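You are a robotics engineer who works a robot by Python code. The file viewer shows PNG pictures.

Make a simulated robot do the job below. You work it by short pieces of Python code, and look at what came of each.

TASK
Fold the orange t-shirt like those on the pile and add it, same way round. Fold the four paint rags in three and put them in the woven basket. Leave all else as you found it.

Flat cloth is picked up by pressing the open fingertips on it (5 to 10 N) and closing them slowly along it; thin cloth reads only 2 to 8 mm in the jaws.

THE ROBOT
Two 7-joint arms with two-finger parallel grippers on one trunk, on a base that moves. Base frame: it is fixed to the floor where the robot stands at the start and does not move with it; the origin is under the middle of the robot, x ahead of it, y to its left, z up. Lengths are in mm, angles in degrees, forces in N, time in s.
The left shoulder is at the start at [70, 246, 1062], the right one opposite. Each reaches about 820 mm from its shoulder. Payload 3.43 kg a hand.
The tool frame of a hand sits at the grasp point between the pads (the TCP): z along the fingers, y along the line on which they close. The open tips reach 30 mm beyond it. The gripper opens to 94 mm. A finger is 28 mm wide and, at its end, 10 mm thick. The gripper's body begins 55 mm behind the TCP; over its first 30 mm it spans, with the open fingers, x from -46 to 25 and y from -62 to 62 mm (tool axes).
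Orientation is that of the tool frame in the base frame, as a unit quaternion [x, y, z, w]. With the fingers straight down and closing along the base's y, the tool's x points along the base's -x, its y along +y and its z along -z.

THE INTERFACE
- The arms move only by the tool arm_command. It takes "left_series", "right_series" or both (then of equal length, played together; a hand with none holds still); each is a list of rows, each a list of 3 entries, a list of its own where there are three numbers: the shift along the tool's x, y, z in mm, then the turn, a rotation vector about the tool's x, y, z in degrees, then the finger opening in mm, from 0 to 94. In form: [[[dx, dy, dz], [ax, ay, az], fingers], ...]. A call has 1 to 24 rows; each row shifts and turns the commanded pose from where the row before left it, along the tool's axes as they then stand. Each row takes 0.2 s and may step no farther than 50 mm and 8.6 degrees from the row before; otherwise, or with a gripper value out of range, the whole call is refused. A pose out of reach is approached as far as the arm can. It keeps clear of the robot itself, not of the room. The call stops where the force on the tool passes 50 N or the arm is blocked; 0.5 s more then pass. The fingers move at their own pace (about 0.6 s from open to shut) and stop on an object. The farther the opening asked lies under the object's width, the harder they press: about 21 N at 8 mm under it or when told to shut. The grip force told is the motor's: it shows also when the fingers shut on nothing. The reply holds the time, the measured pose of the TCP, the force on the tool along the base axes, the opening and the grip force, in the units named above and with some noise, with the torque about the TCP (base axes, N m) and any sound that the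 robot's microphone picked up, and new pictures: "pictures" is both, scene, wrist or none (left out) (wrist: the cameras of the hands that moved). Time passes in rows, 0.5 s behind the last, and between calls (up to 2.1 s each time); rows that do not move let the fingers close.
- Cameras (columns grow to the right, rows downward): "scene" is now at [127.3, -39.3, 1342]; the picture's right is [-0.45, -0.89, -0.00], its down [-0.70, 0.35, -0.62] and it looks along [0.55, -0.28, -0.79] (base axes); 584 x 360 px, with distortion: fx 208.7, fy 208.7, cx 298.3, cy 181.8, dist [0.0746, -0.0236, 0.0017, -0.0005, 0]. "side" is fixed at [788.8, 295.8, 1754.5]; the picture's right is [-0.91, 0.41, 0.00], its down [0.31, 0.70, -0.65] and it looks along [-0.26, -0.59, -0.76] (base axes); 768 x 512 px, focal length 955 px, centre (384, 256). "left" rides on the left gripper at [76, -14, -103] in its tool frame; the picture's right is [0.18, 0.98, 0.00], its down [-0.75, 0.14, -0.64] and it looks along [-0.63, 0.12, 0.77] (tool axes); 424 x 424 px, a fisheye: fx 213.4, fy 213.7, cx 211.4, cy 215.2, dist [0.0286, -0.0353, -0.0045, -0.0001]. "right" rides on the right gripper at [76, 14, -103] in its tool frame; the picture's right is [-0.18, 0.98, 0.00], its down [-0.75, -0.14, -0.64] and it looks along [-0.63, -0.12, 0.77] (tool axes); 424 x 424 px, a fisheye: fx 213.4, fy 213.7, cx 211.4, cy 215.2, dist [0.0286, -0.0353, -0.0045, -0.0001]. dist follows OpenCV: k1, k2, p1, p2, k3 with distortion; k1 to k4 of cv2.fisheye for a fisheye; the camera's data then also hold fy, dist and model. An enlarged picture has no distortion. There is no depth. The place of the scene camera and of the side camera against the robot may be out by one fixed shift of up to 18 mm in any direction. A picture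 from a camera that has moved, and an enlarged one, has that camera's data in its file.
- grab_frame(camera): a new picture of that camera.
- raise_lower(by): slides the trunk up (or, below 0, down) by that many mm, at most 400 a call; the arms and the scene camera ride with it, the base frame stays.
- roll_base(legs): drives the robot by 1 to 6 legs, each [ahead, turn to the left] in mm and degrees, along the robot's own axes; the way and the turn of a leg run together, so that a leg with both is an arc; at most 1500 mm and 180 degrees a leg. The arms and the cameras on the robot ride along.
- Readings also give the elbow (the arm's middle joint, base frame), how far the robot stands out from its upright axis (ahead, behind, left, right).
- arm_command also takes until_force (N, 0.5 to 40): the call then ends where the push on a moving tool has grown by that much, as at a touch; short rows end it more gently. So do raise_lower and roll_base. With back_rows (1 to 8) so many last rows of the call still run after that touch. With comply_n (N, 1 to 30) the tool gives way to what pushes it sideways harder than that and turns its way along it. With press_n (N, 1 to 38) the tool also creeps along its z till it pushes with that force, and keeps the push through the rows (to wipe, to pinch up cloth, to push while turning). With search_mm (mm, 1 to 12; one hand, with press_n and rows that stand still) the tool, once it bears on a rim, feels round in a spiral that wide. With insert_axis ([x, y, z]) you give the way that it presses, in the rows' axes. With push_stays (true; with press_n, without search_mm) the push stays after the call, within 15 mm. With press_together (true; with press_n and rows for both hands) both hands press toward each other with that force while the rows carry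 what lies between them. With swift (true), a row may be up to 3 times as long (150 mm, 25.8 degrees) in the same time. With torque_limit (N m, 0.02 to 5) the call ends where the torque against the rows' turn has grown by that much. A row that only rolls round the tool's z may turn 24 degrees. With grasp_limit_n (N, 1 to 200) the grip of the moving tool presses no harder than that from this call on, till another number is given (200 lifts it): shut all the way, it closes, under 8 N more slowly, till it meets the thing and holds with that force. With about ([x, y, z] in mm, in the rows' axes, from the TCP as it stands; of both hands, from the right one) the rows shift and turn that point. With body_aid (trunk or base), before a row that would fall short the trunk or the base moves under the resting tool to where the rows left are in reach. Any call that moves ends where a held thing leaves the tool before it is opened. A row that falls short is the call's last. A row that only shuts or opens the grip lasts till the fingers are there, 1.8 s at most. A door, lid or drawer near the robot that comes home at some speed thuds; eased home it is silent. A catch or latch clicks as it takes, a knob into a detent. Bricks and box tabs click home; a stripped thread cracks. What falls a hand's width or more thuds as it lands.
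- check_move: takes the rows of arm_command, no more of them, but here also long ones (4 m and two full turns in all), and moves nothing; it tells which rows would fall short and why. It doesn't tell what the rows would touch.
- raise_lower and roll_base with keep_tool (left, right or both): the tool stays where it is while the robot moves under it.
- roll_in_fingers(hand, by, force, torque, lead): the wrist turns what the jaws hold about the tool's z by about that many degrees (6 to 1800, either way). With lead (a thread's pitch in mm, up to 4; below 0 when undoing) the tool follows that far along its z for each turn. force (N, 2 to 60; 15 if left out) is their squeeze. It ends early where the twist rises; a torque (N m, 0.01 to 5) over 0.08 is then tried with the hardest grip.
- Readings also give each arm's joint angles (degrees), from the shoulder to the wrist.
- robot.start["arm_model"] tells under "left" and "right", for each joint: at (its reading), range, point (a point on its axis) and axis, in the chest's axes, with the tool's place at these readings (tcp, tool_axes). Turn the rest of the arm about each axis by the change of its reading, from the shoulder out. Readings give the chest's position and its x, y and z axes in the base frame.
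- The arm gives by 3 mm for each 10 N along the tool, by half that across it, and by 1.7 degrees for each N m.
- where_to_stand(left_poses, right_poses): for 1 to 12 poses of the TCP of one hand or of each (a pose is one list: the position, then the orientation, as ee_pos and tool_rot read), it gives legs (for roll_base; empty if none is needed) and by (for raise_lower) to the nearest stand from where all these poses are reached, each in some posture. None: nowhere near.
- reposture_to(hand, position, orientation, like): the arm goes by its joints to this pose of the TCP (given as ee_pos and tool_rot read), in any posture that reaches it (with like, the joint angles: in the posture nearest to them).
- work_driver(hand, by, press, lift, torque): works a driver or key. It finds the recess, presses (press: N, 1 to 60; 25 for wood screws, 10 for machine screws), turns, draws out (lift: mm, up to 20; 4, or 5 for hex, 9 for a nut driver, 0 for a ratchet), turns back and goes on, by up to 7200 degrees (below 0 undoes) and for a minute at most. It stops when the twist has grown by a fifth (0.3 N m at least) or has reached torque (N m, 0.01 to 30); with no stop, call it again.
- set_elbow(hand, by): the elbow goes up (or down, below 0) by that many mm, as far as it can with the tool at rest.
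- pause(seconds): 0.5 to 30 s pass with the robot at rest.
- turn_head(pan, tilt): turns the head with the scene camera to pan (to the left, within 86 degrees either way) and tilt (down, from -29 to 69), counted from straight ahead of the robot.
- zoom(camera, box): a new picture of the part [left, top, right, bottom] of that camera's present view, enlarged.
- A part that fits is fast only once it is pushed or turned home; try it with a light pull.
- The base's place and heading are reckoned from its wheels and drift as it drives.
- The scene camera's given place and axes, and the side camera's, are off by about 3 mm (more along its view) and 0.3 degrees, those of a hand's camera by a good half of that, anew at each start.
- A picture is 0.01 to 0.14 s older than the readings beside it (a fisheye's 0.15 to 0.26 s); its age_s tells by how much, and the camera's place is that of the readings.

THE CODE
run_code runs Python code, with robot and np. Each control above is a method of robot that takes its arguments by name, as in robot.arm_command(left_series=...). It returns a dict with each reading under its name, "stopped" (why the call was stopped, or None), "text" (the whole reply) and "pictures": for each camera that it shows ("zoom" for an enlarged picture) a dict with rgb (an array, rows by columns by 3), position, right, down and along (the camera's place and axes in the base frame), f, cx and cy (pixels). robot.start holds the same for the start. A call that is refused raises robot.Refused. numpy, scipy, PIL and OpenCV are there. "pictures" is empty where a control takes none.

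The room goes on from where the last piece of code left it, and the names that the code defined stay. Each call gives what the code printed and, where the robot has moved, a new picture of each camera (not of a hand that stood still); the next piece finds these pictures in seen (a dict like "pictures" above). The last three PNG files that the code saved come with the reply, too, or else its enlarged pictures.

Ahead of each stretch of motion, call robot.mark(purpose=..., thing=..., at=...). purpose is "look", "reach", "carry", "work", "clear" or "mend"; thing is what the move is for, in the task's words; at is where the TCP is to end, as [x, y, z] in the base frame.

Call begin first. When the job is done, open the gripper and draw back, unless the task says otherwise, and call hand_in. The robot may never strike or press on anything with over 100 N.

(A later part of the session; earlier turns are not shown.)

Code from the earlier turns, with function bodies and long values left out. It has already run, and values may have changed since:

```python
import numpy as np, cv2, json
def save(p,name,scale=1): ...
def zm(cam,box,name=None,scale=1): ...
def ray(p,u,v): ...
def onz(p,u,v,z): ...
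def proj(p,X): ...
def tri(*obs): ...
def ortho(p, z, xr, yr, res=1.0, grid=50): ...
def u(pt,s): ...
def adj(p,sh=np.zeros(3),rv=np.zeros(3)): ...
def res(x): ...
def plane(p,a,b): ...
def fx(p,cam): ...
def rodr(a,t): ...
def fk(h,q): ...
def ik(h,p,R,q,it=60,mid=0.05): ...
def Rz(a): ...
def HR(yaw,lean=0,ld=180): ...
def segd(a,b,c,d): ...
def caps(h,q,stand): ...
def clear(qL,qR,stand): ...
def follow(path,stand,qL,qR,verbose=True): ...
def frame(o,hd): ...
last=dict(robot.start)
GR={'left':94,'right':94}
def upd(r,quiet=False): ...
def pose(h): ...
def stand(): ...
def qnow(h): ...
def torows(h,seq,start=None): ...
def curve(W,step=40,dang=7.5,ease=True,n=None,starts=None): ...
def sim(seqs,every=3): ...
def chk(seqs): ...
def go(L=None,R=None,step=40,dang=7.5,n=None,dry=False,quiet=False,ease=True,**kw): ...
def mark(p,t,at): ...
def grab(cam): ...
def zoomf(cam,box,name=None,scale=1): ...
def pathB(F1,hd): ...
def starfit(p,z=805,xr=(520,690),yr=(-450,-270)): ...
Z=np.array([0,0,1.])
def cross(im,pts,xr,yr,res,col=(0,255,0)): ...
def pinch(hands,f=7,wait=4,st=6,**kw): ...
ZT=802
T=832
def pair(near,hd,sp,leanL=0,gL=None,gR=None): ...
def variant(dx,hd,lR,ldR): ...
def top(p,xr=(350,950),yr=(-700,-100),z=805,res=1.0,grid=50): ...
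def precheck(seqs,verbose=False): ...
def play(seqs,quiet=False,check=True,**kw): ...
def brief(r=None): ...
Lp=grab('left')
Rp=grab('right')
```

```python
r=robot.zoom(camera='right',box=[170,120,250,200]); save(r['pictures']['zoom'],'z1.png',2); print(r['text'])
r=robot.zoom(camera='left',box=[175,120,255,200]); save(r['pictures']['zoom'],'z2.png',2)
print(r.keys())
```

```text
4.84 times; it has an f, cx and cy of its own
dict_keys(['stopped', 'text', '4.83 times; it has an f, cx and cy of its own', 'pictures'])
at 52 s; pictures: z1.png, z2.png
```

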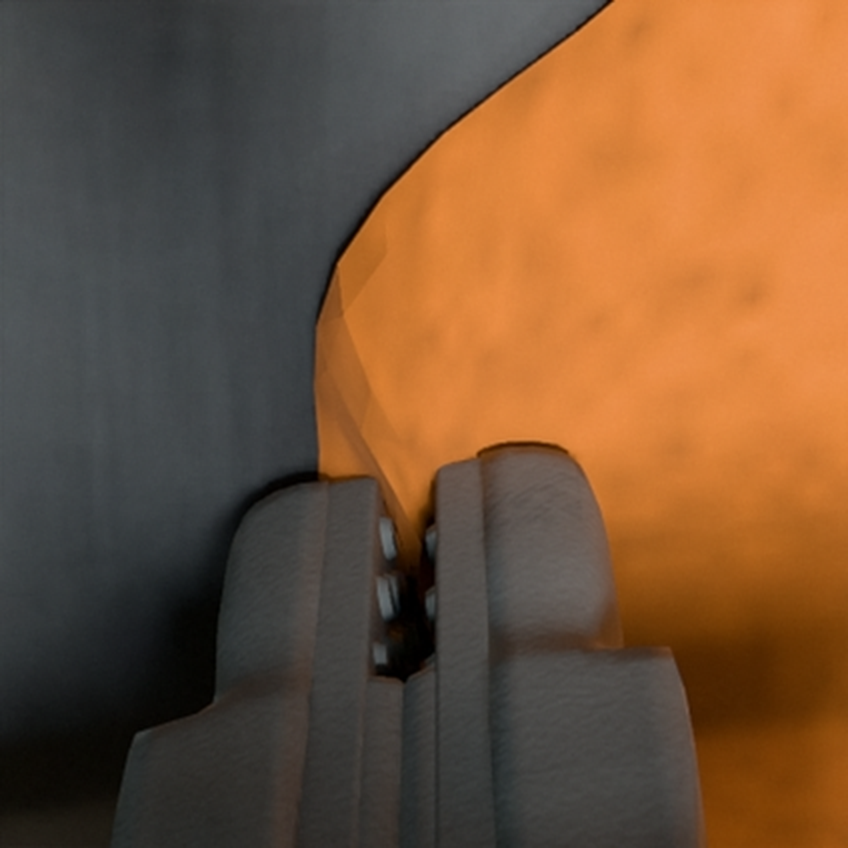

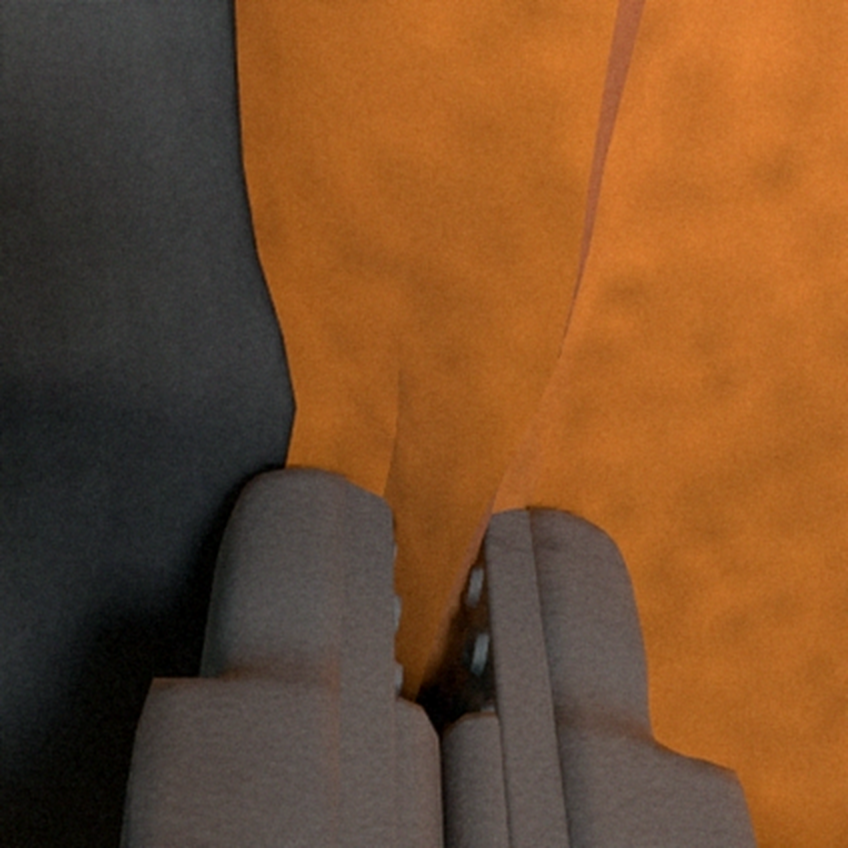

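```python
def tipw(x,y,h,R,g=None,z0=None):
    """waypoint that puts the finger tips at (x,y), h above the table"""
    return (np.array([x,y,(ZT if z0 is None else z0)+h])-R[:,2]*30,R,g)
def flap(ln):
    Lw=[tipw(806,-443,20,HR(-3)),tipw(807,-415,33,HR(-3,ln*.4,87)),tipw(809,-390,25,HR(-3,ln*.8,87)),tipw(810,-378,12,HR(-3,ln,87))]
    Rw=[tipw(505,-482,55,HR(-3)),tipw(509,-398,98,HR(-3,lr*.4,87)),tipw(513,-318,64,HR(-3,lr*.8,87)),tipw(516,-277,15,HR(-3,lr,87))]
    return go(L=Lw,R=Rw,step=22,dry=True)
for lr in (15,8,0): s=flap(20)
```

```text
rows 17 model: err 0 0 {'arms': 102, 'shelf': 78, 'wall': 93, 'table': 166, 'body': 87} [  87   45   70   77   89   59 -140] [  83  -20   72   81  -65 -107  107]
check: every row is in reach
rows 17 model: err 0 0 {'arms': 121, 'shelf': 78, 'wall': 93, 'table': 166, 'body': 93} [  87   45   70   77   89   59 -140] [ 88 -17  70  86 -65 -93 100]
check: every row is in reach
rows 16 model: err 0 0 {'arms': 145, 'shelf': 78, 'wall': 93, 'table': 166, 'body': 95} [  87   45   70   77   89   59 -140] [ 90 -12  69  90 -67 -82  94]
check: every row is in reach
at 52 s; pictures: scene, side
```

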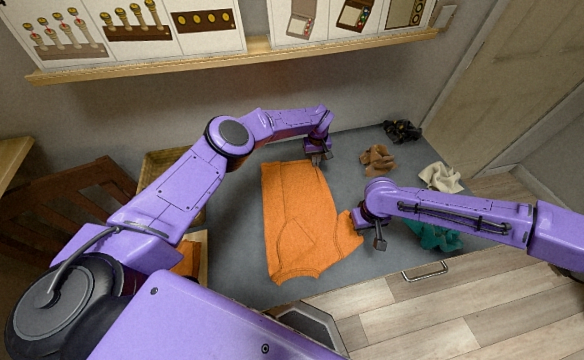

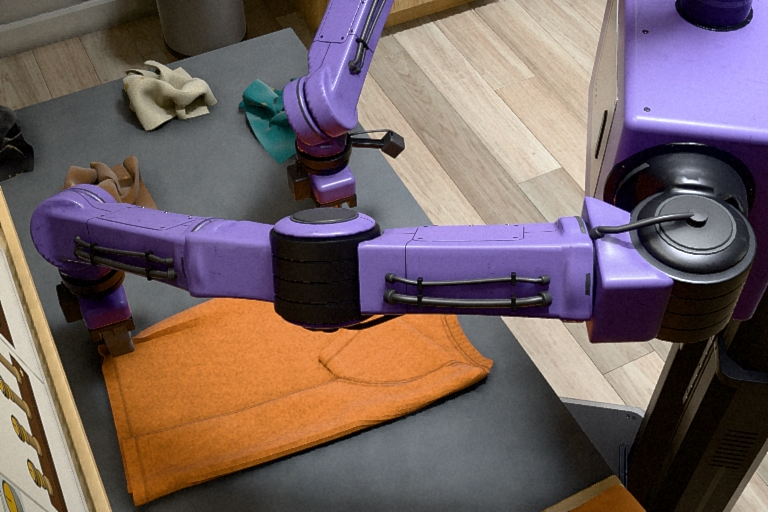

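```python
lr=10; s=flap(20)
mark('work','orange t-shirt',s['right'][-1][0])
r=play(s)
Lp=grab('left'); Rp=grab('right')
save(np.hstack([top(Lp,(600,900),(-500,-150),810,.5,20),top(Rp,(350,650),(-500,-150),810,.5,20)]),'o2.png')
save(np.hstack([top(zoomf('scene',[220,130,400,310]),res=.8,z=810),top(grab('side'),res=.8,z=810)]),'o1.png')
```

```text
rows 17 model: err 0 0 {'arms': 115, 'shelf': 78, 'wall': 93, 'table': 166, 'body': 93} [  87   45   70   77   89   59 -140] [ 88 -18  70  84 -65 -96 102]
check: every row is in reach
t=55.6 stopped=None
  l p=[811.2, -368.5, 838.9] F=[-0.4, 0.4, 0.0] grip=4.3 gf=21
  r p=[517.3, -272.6, 842.7] F=[-0.2, -0.3, 0.6] grip=2.5 gf=6
at 56 s; pictures: scene, right, left, side, o2.png, o1.png
```

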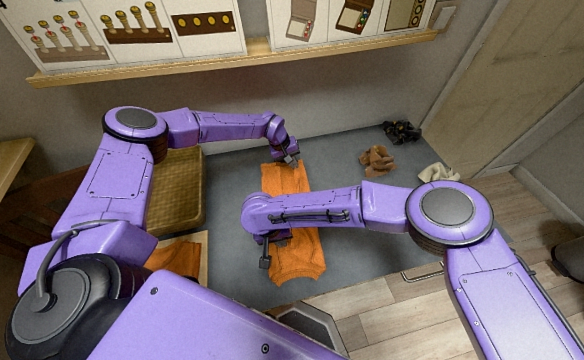

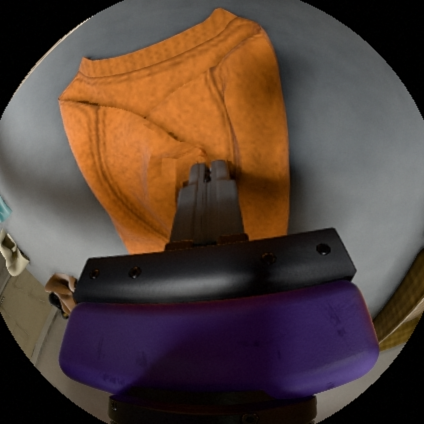

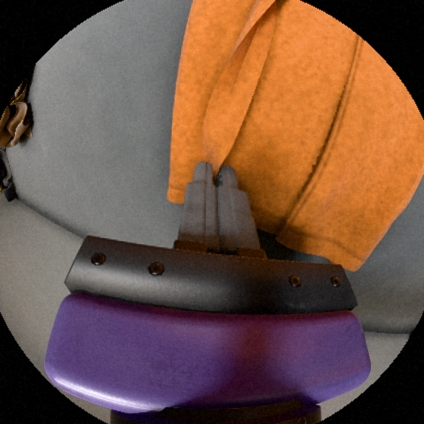

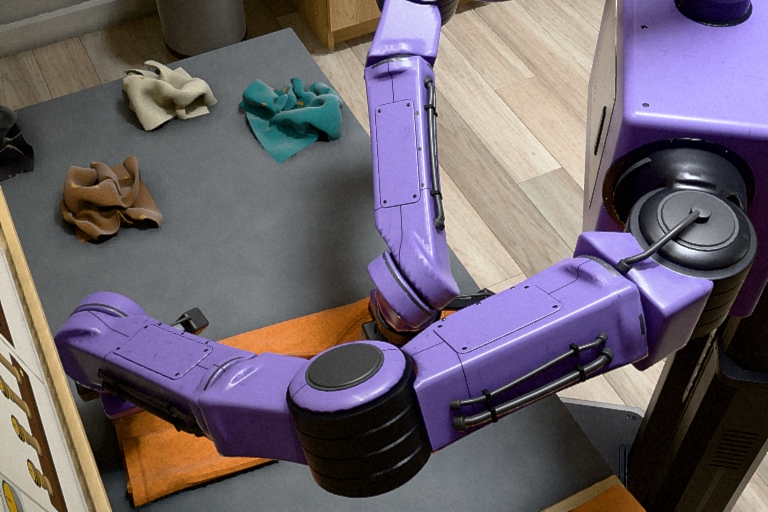

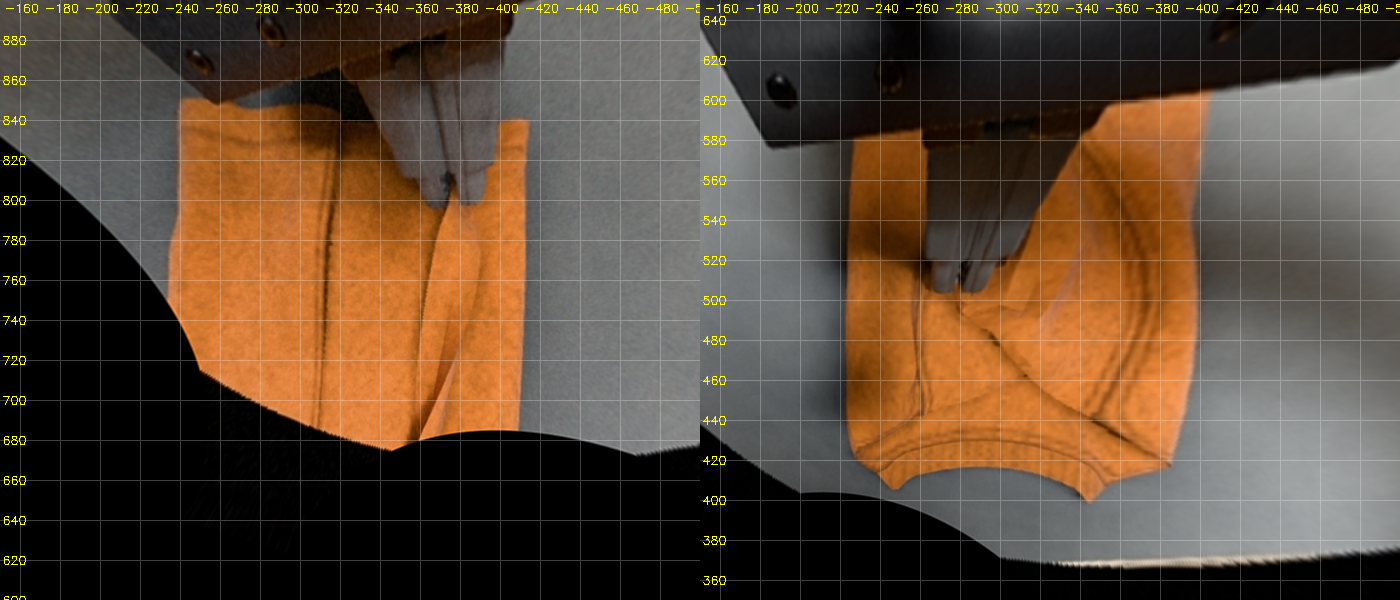

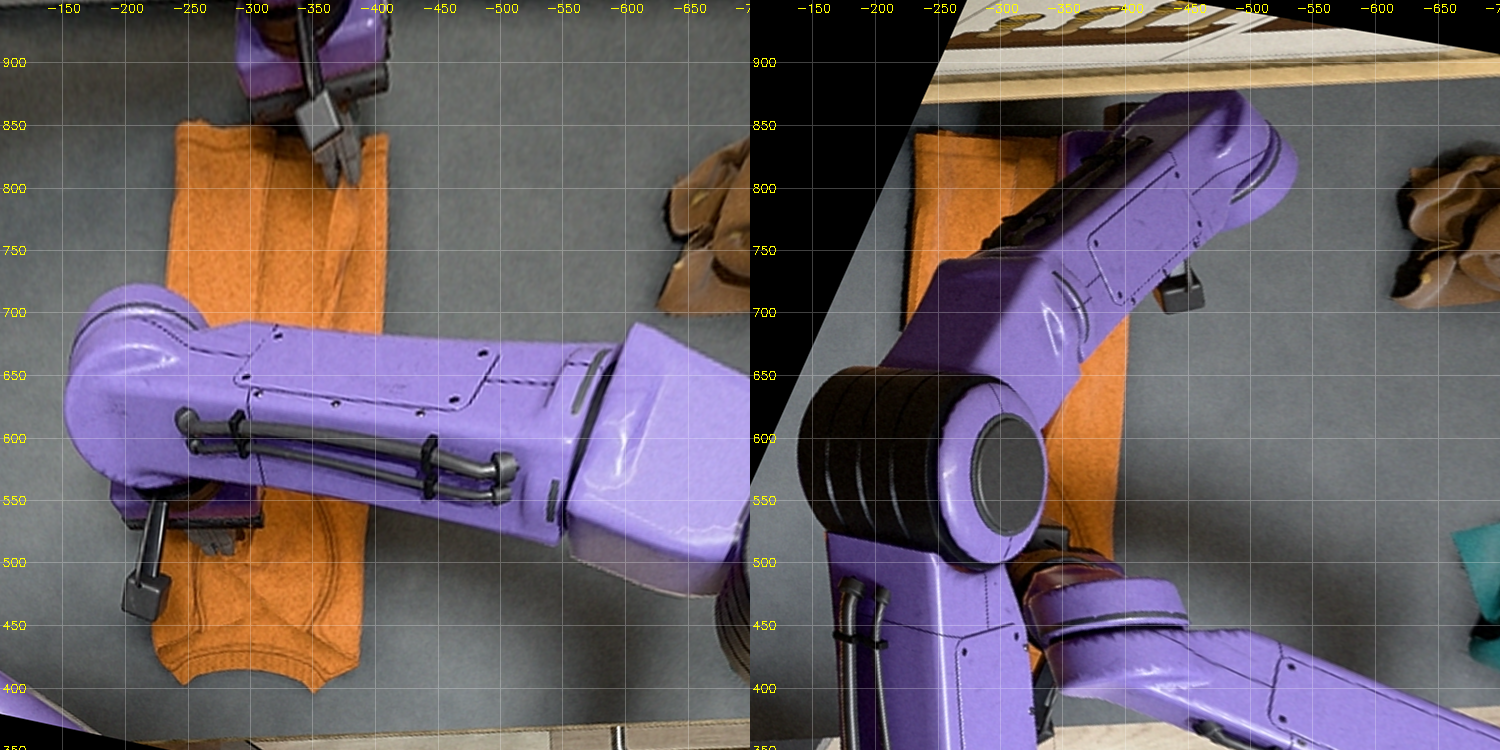

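```python
(pl,Rl),(pr,Rr)=pose('left'),pose('right')
mark('clear','orange t-shirt',pr+Z*50)
r=go(L=[(pl+[0,7,3],Rl,14),(pl+[0,16,8],Rl,28)],R=[(pr+[0,4,1],Rr,14),(pr+[0,9,5],Rr,26)],n=3,ease=False,quiet=True,pictures='none')
mark('reach','orange t-shirt',(800,-262,T))
r=go(L=[(pl+[0,38,35],HR(-3,14,87),32),((790,-262,T+70),HR(-3,5,180),40)],R=[(pr+[3,0,40],HR(-3,5,87),30),((570,-370,T+85),HR(-3),36),((640,-470,T+85),HR(-3),40)][0:3:2],step=35)
save(np.hstack([top(zoomf('scene',[220,130,400,310]),res=.8,z=810),top(grab('side'),res=.8,z=810)]),'o1.png')
```

```text
t=59.4 stopped=None
  l p=[790.7, -261.9, 902.0] F=[-0.3, -0.3, -0.3] grip=38.8 gf=0
  r p=[640.2, -469.8, 916.6] F=[0.6, 0.1, 0.3] grip=38.8 gf=0
at 59 s; pictures: scene, right, left, side, o1.png
```

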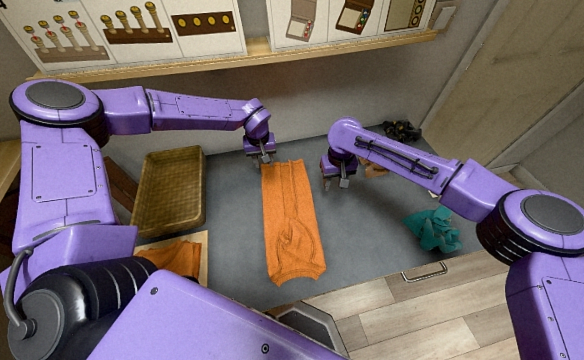

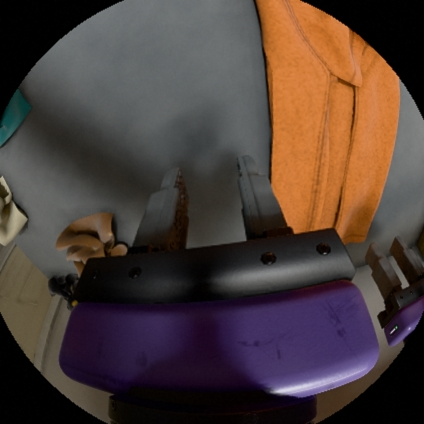

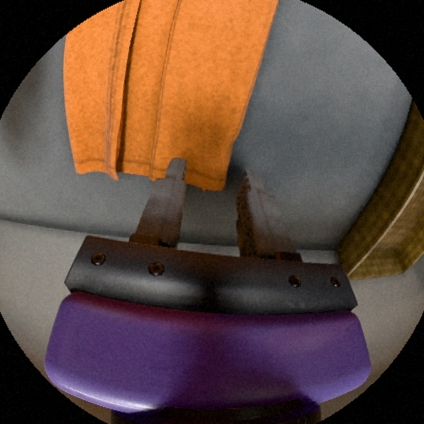

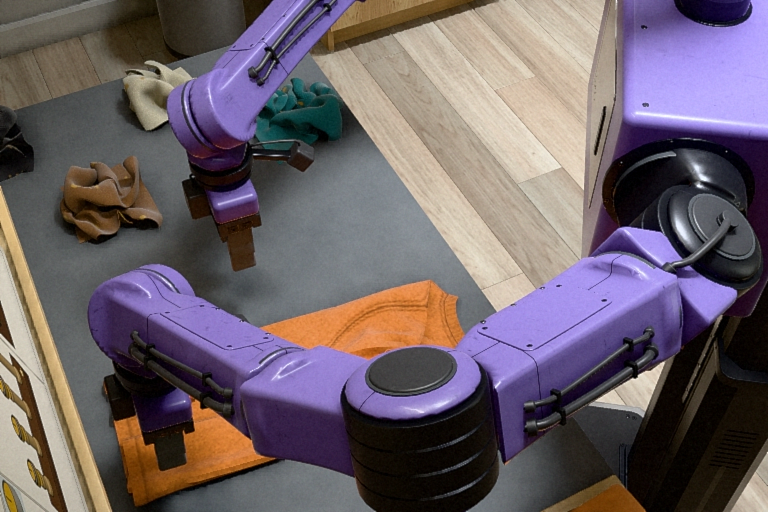

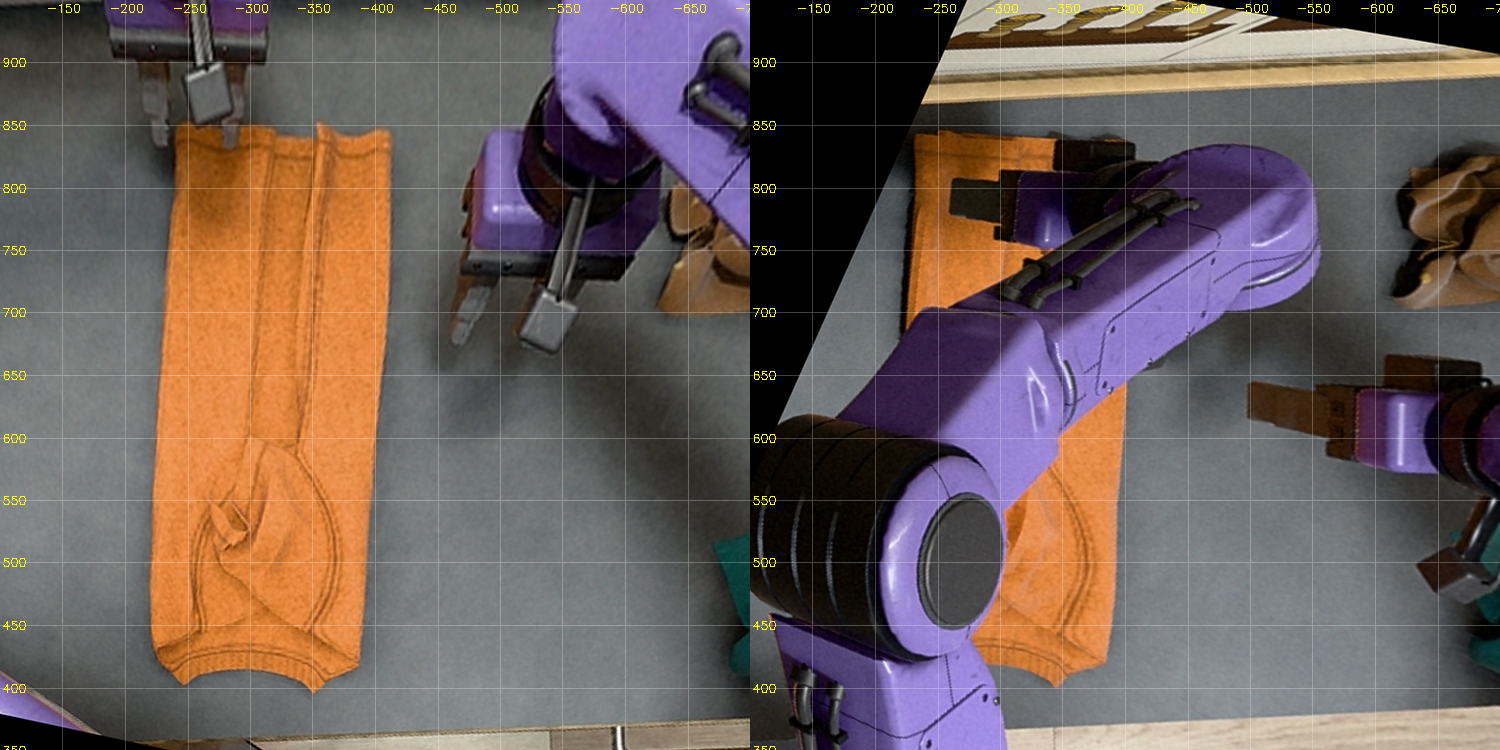

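```python
a=zoomf('scene',[255,205,335,290],'z1.png',2)
b=zoomf('scene',[250,150,320,215],'z2.png',2)
c=zoomf('right',[255,0,410,160],'z3.png',2)
```

```text
at 59 s; pictures: z1.png, z2.png, z3.png
```

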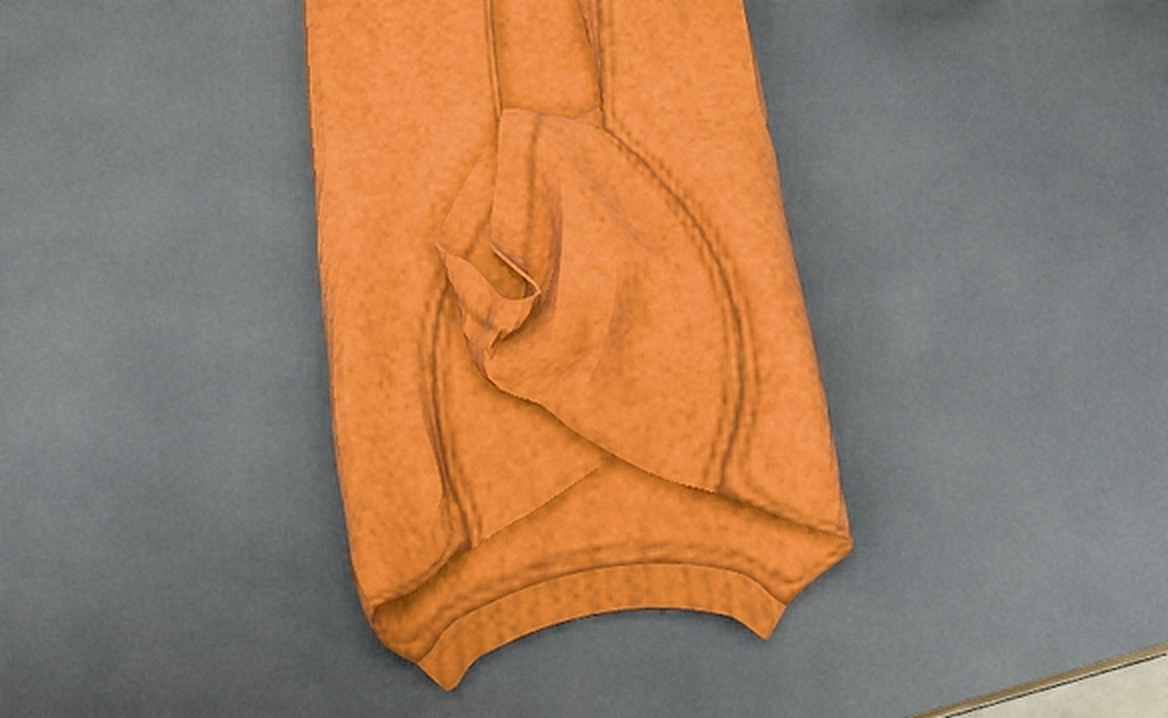

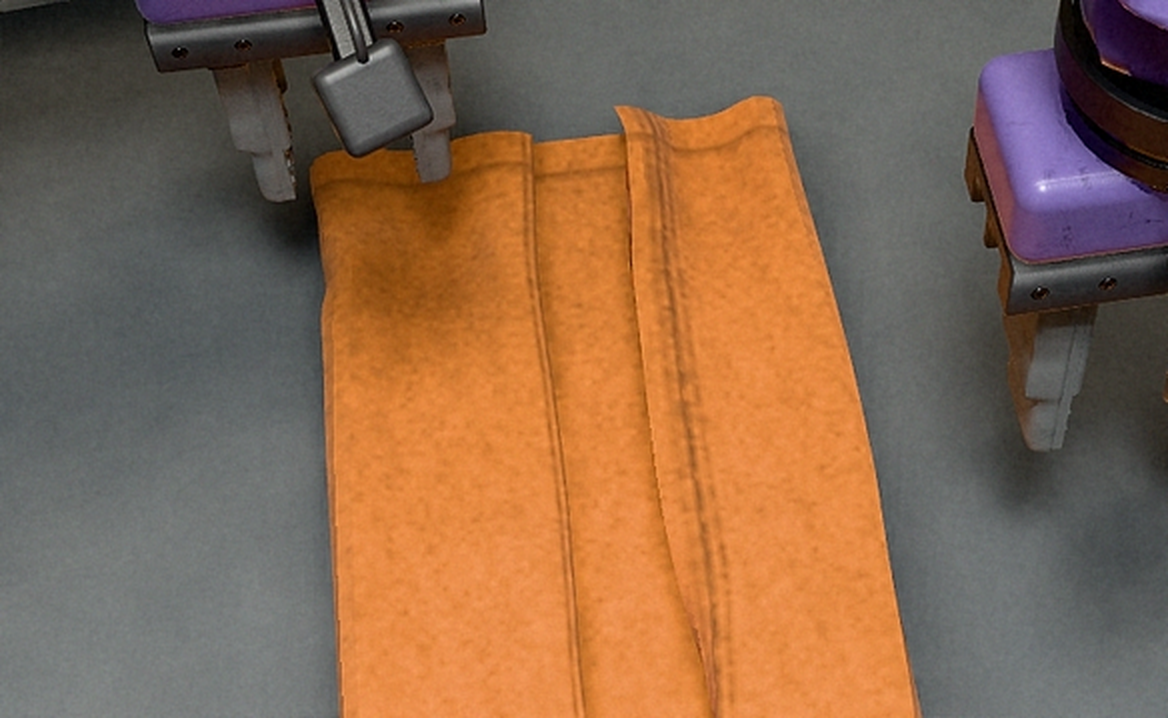

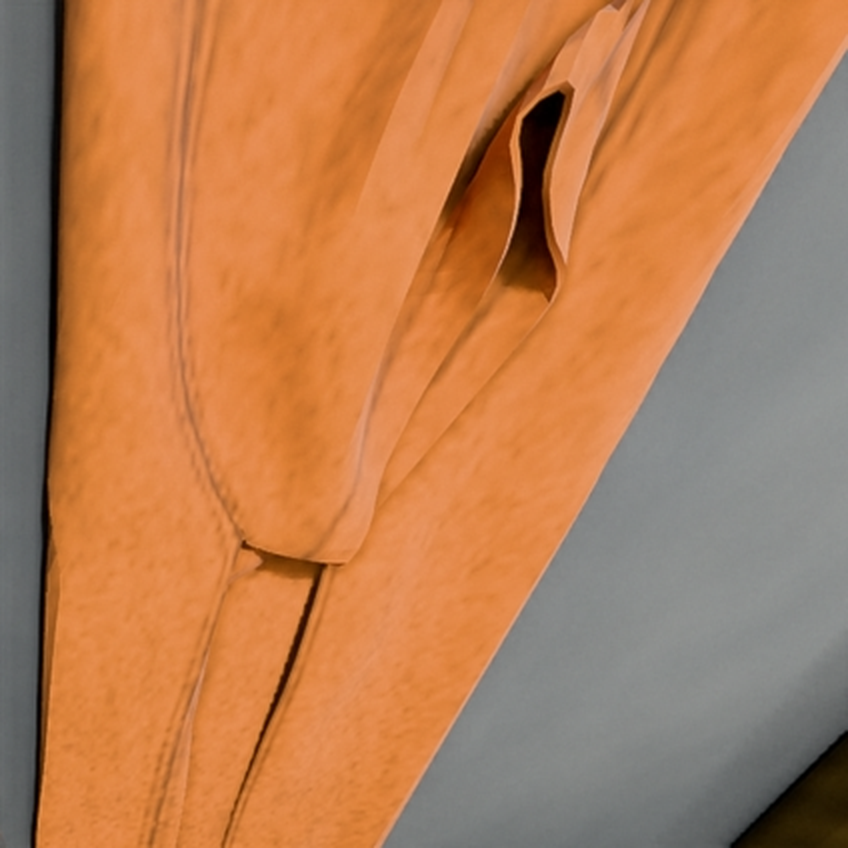

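```python
def HL(hd=0,out=8,fw=0):  # left hand, jaws closing along the heading, camera outward
    return rodr(np.array([-np.sin(np.radians(hd)),np.cos(np.radians(hd)),0]),np.radians(fw))@HR(hd-90,out,hd+90)
def HRt(hd=0,out=8,fw=0):
    return rodr(np.array([-np.sin(np.radians(hd)),np.cos(np.radians(hd)),0]),np.radians(fw))@HR(hd+90,out,hd-90)
def HL2(hd=0,out=8,fw=0): return HL(hd,out,fw)@Rz(180)
def HRt2(hd=0,out=8,fw=0): return HRt(hd,out,fw)@Rz(180)
def hp(fl,fr):
  return [('hover',tipw(790,-262,60,fl(-3,4))[:2],tipw(700,-450,60,fr(-3,4))[:2]),
 ('pinch',tipw(816,-261,0,fl(-3))[:2],tipw(808,-392,0,fr(-3))[:2]),
 ('a',tipw(740,-257,110,fl(-3))[:2],tipw(732,-388,110,fr(-3))[:2]),
 ('top',tipw(620,-250,150,fl(-3))[:2],tipw(612,-381,150,fr(-3))[:2]),
 ('end',tipw(445,-240,25,fl(-3,8,-8))[:2],tipw(437,-371,25,fr(-3,8,-8))[:2])]
for st in [(174,-232,-4,1171),(174,-232,-4,1100),(174,-232,-8,1100)]:
    print(st); follow(hp(HL,HRt),st,qnow('left'),qnow('right'))
print(last['left_joint angles'],last['right_joint angles'])
```

```text
(174, -232, -4, 1171)
hover err 0 0 {'arms': 111, 'shelf': 65, 'wall': 89, 'table': 226, 'body': 170} [106 -13  23  48   1 -69 -42] [ 82  43  86  91 -65 -93 -15]
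pinch err 0 0 {'arms': 65, 'shelf': 112, 'wall': 63, 'table': 165, 'body': 167} [ 86 -14  27  22  -1 -75 -47] [ 76  14  88  43 -64 -87 -37]
a err 0 0 {'arms': 65, 'shelf': 65, 'wall': 138, 'table': 275, 'body': 181} [121  -3  32  73  -7 -59 -39] [ 88  33  86  82 -57 -94 -14]
top err 0 0 {'arms': 65, 'shelf': 172, 'wall': 258, 'table': 308, 'body': 152} [141   2  36 105 -12 -47 -30] [ 97  48  82 114 -55 -94   3]
end err 0 120 {'arms': 25, 'shelf': 289, 'wall': 360, 'table': 149, 'body': 25} [ 132  -10   43  135 -105  -29   65] [105  21  46 114 -59 -62   2]
(174, -232, -4, 1100)
hover err 0 0 {'arms': 111, 'shelf': 65, 'wall': 89, 'table': 227, 'body': 149} [117 -16  16  51  16 -74 -45] [  88   44   89   93  -57 -103  -10]
pinch err 0 0 {'arms': 65, 'shelf': 112, 'wall': 62, 'table': 165, 'body': 172} [102 -13  20  37  11 -74 -47] [ 82  18  90  51 -59 -95 -30]
a err 0 0 {'arms': 65, 'shelf': 65, 'wall': 138, 'table': 237, 'body': 149} [131  -7  27  74   8 -66 -43] [  95   33   88   83  -48 -103  -10]
top err 0 0 {'arms': 65, 'shelf': 172, 'wall': 258, 'table': 237, 'body': 120} [152   0  34 104   3 -57 -36] [ 105   47   85  113  -43 -102    6]
end err 138 141 {'arms': -81, 'shelf': 256, 'wall': 328, 'table': 161, 'body': 34} [152 -21  38 104  21 -55 -34] [128   8  38 113 -23 -61 -18]
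(174, -232, -8, 1100)
hover err 0 0 {'arms': 111, 'shelf': 65, 'wall': 89, 'table': 227, 'body': 159} [121 -12  15  60  15 -69 -46] [  88   37   90   88  -57 -104  -12]
pinch err 0 0 {'arms': 65, 'shelf': 107, 'wall': 62, 'table': 165, 'body': 187} [108  -8  18  49  10 -67 -49] [ 82   8  91  41 -59 -96 -34]
a err 0 0 {'arms': 65, 'shelf': 65, 'wall': 138, 'table': 237, 'body': 157} [134  -3  24  80   8 -63 -44] [  94   26   89   77  -49 -104  -12]
top err 0 0 {'arms': 65, 'shelf': 172, 'wall': 258, 'table': 237, 'body': 125} [155   3  31 108   4 -55 -36] [ 104   41   86  109  -43 -102    4]
end err 134 141 {'arms': -86, 'shelf': 264, 'wall': 326, 'table': 162, 'body': 26} [155 -21  37 108  24 -53 -35] [128   3  38 109 -19 -62 -23]
[113.5, 53.3, 46.3, 97.3, 76.3, 73.9, -131.5] [89.7, 1.8, 78.9, 68.0, -57.3, -95.6, 63.6]
at 59 s; pictures: none, as the robot has not moved
```

```python
mark('reach','orange t-shirt',pose('right')[0])
r=upd(robot.roll_base(legs=[[0,28]],keep_tool='both'))
print(last['robot x, y, heading'],last['left_elbow'],last['right_elbow'],last['left_joint angles'],last['right_joint angles'],clear(qnow('left'),qnow('right'),stand()))
def chkw(L=None,R=None,step=60):
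    W={}
    if L: W['left']=L
    if R: W['right']=R
    s=curve(W,step,25,False); n=len(next(iter(s.values())))
    idx=list(range(n)) if n<=24 else sorted(set(np.linspace(0,n-1,24).round().astype(int)))
    t=robot.check_move(**{h+'_series':torows(h,[q[i] for i in idx]) for h,q in s.items()})['text']
    print(t)
    import re
    m=re.search(r'\(row (\d+)',t)
    if m: k=idx[int(m.group(1))-1]; print('   at',{h:q[k][0].round() for h,q in s.items()})
for ol in (8,12):
    h=hp(lambda hd,o=8,fw=0:HL2(hd,ol,fw),HRt)
    chkw([x[1] for x in h],[x[2] for x in h])
```

```text
t=64.3 stopped=None
  l p=[790.5, -260.4, 901.9] F=[-0.7, -0.1, -0.7] grip=38.8 gf=0
  r p=[641.2, -468.7, 916.3] F=[0.1, -0.2, -0.1] grip=38.8 gf=0
[173.8, -225.3, -5.9] [556.0, -26.0, 1193.0] [410.0, -700.0, 1186.0] [97.1, 4.0, 59.9, 56.0, 87.0, 79.6, -152.2] [96.1, 48.4, 72.3, 105.1, -62.6, -90.7, 79.7] {'arms': 108, 'shelf': 66, 'wall': 121, 'table': 236, 'body': 221}
right hand would fall short: row 24 (row 24: joint 4 at its end (1 is at the shoulder); short by 52.0 mm and 2.0 degrees; the last pose is in reach with the trunk moved by 50.0 mm; with body_aid the robot looks for a place from which the rows are in reach)
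   at {'left': array([ 441., -236.,  856.]), 'right': array([ 433., -375.,  856.])}
right hand would fall short: row 24 (row 24: joint 4 at its end (1 is at the shoulder); short by 52.0 mm and 2.0 degrees; the last pose is in reach with the trunk moved by 50.0 mm; with body_aid the robot looks for a place from which the rows are in reach)
   at {'left': array([ 441., -234.,  856.]), 'right': array([ 433., -375.,  856.])}
at 64 s; pictures: scene, side
```

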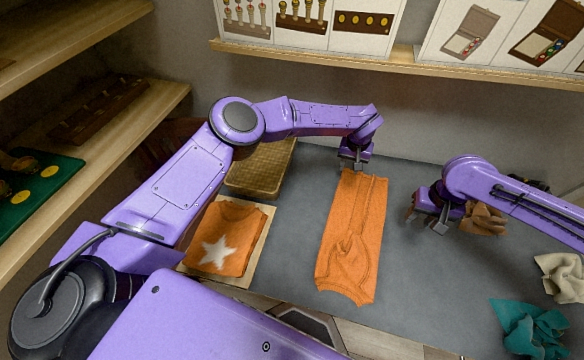

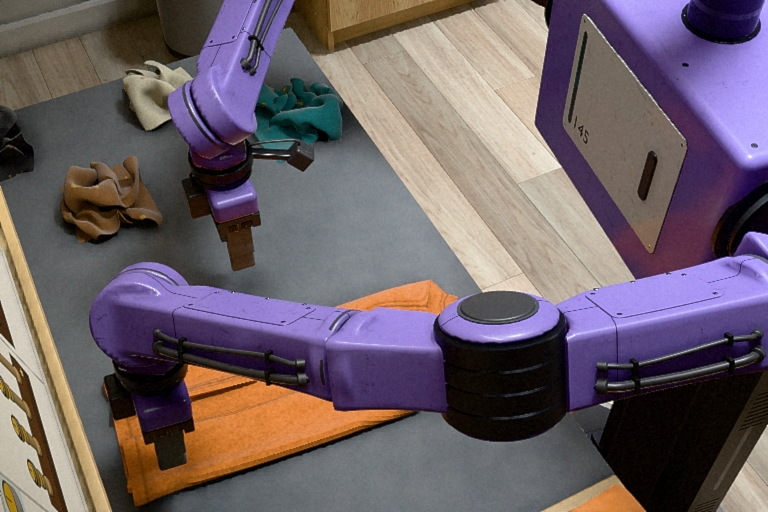

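```python
def hp2(ol,orr,fw,xe=440):
  return [(tipw(790,-262,60,HL2(-3,4)),tipw(700,-450,60,HRt(-3,4))),
 (tipw(816,-261,0,HL2(-3,10)),tipw(808,-392,0,HRt(-3,6))),
 (tipw(740,-257,110,HL2(-3,11)),tipw(732,-388,110,HRt(-3,5))),
 (tipw(620,-250,150,HL2(-3,ol)),tipw(612,-381,150,HRt(-3,orr))),
 (tipw(xe+8,-240,22,HL2(-3,ol,fw)),tipw(xe,-371,22,HRt(-3,orr,fw)))]
for v in [(12,4,0),(14,0,0),(14,0,4),(12,4,5)]:
    h=hp2(*v); print(v); chkw([x[0] for x in h],[x[1] for x in h])
save(np.hstack([top(zoomf('scene',[270,150,430,320]),res=.8,z=810),top(grab('side'),res=.8,z=810)]),'o1.png')
```

```text
(12, 4, 0)
every row is in reach
(14, 0, 0)
every row is in reach
(14, 0, 4)
every row is in reach
(12, 4, 5)
every row is in reach
at 64 s; pictures: scene, side, o1.png
```

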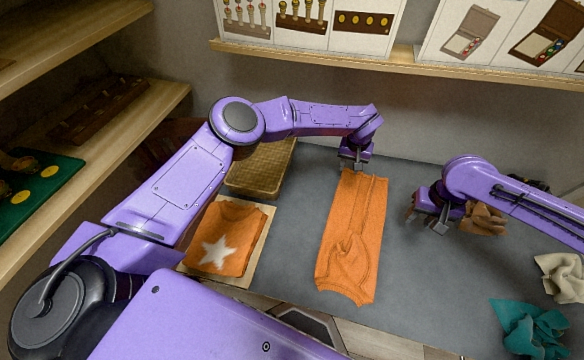

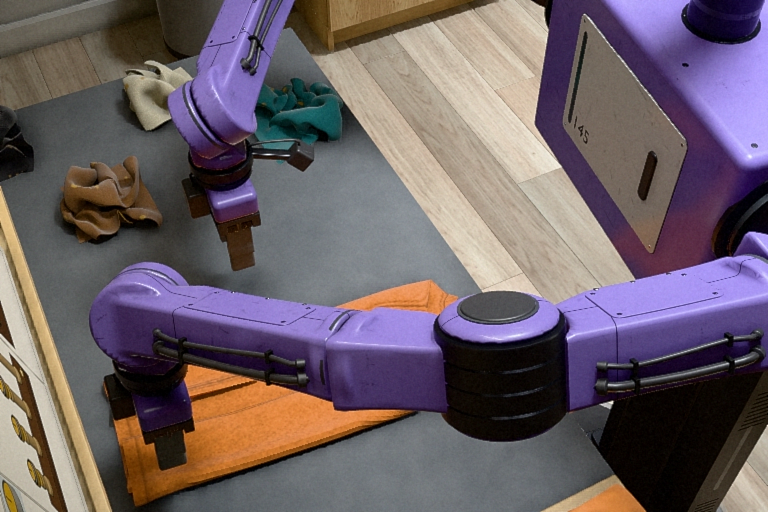

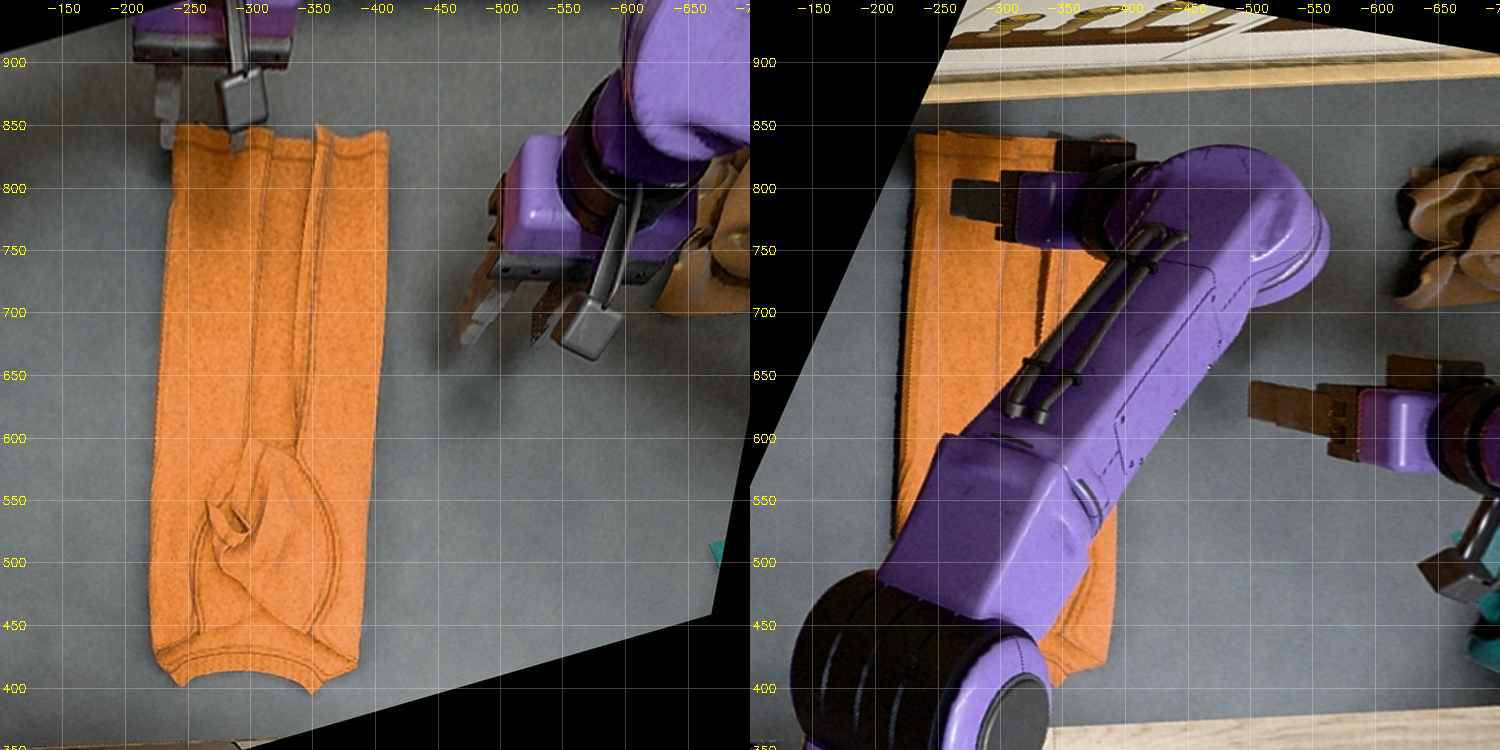

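```python
mark('reach','orange t-shirt',(808,-392,T))
r=go(L=[tipw(812,-261,40,HL2(-3,10),42)],R=[tipw(804,-392,40,HRt(-3,6),42)],step=40,dang=8)
print(clear(qnow('left'),qnow('right'),stand()))
Lp=grab('left'); Rp=grab('right')
save(np.hstack([top(Lp,(680,900),(-470,-180),808,.4,20),top(Rp,(680,900),(-470,-180),808,.4,20)]),'o2.png')
```

```text
t=67.6 stopped=None
  l p=[812.3, -255.5, 871.4] F=[-0.4, 0.3, -0.5] grip=41.9 gf=0
  r p=[803.4, -394.9, 871.6] F=[-0.9, -0.8, -0.3] grip=41.9 gf=0
{'arms': 25, 'shelf': 78, 'wall': 64, 'table': 204, 'body': 220}
at 68 s; pictures: scene, right, left, side, o2.png
```

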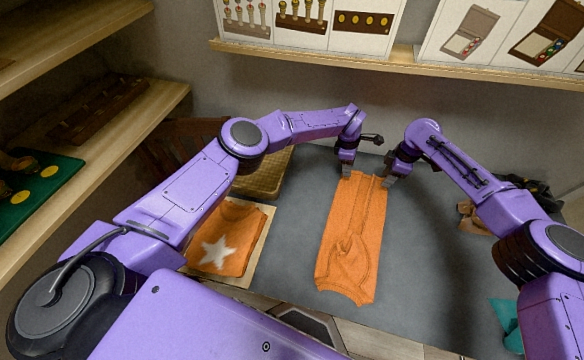

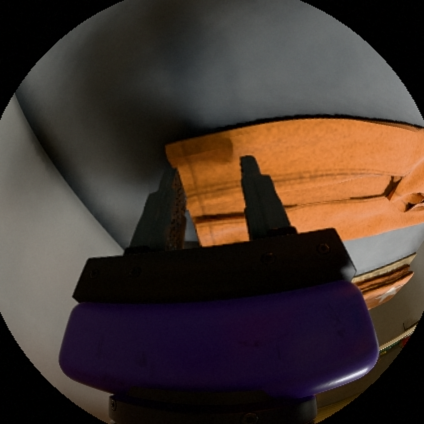

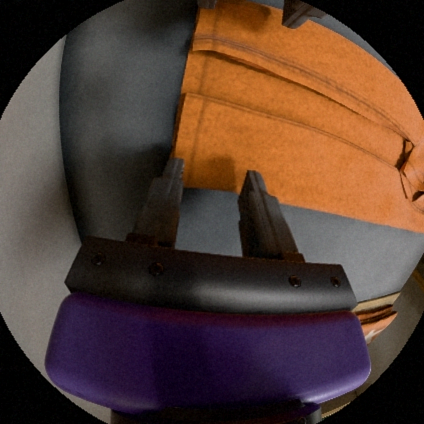

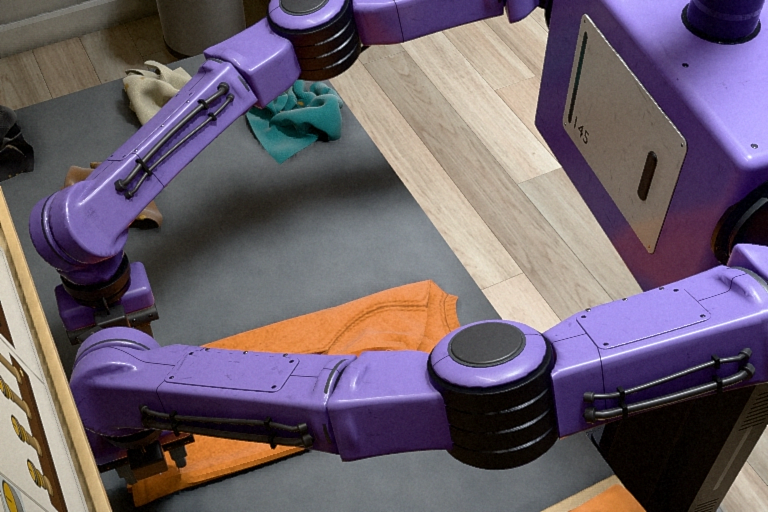

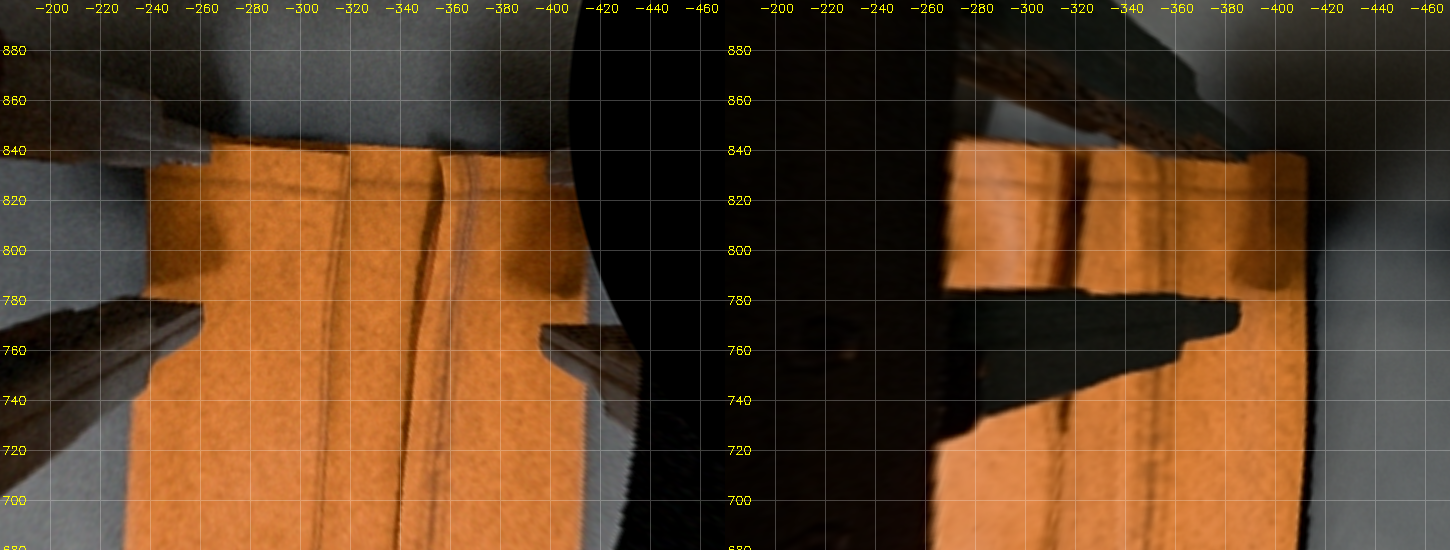

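```python
r=go(L=[tipw(815,-261,11,HL2(-3,10),42)],R=[tipw(807,-392,11,HRt(-3,6),42)],step=18,quiet=True,pictures='none')
r=pinch(['left','right'],f=8,wait=3)
a=zoomf('right',[150,100,290,240],'z1.png',2); b=zoomf('left',[140,60,310,230],'z2.png',2)
save(np.hstack([top(zoomf('scene',[270,150,430,320]),res=.8,z=810),top(grab('side'),res=.8,z=810)]),'o1.png')
```

```text
t=72.8 stopped=None
  l p=[813.6, -258.3, 835.1] F=[-2.4, -0.1, 7.4] grip=5.0 gf=21
  r p=[806.2, -393.3, 833.9] F=[0.2, -0.8, 8.4] grip=4.3 gf=21
at 73 s; pictures: scene, right, left, side, z1.png, z2.png, o1.png
```

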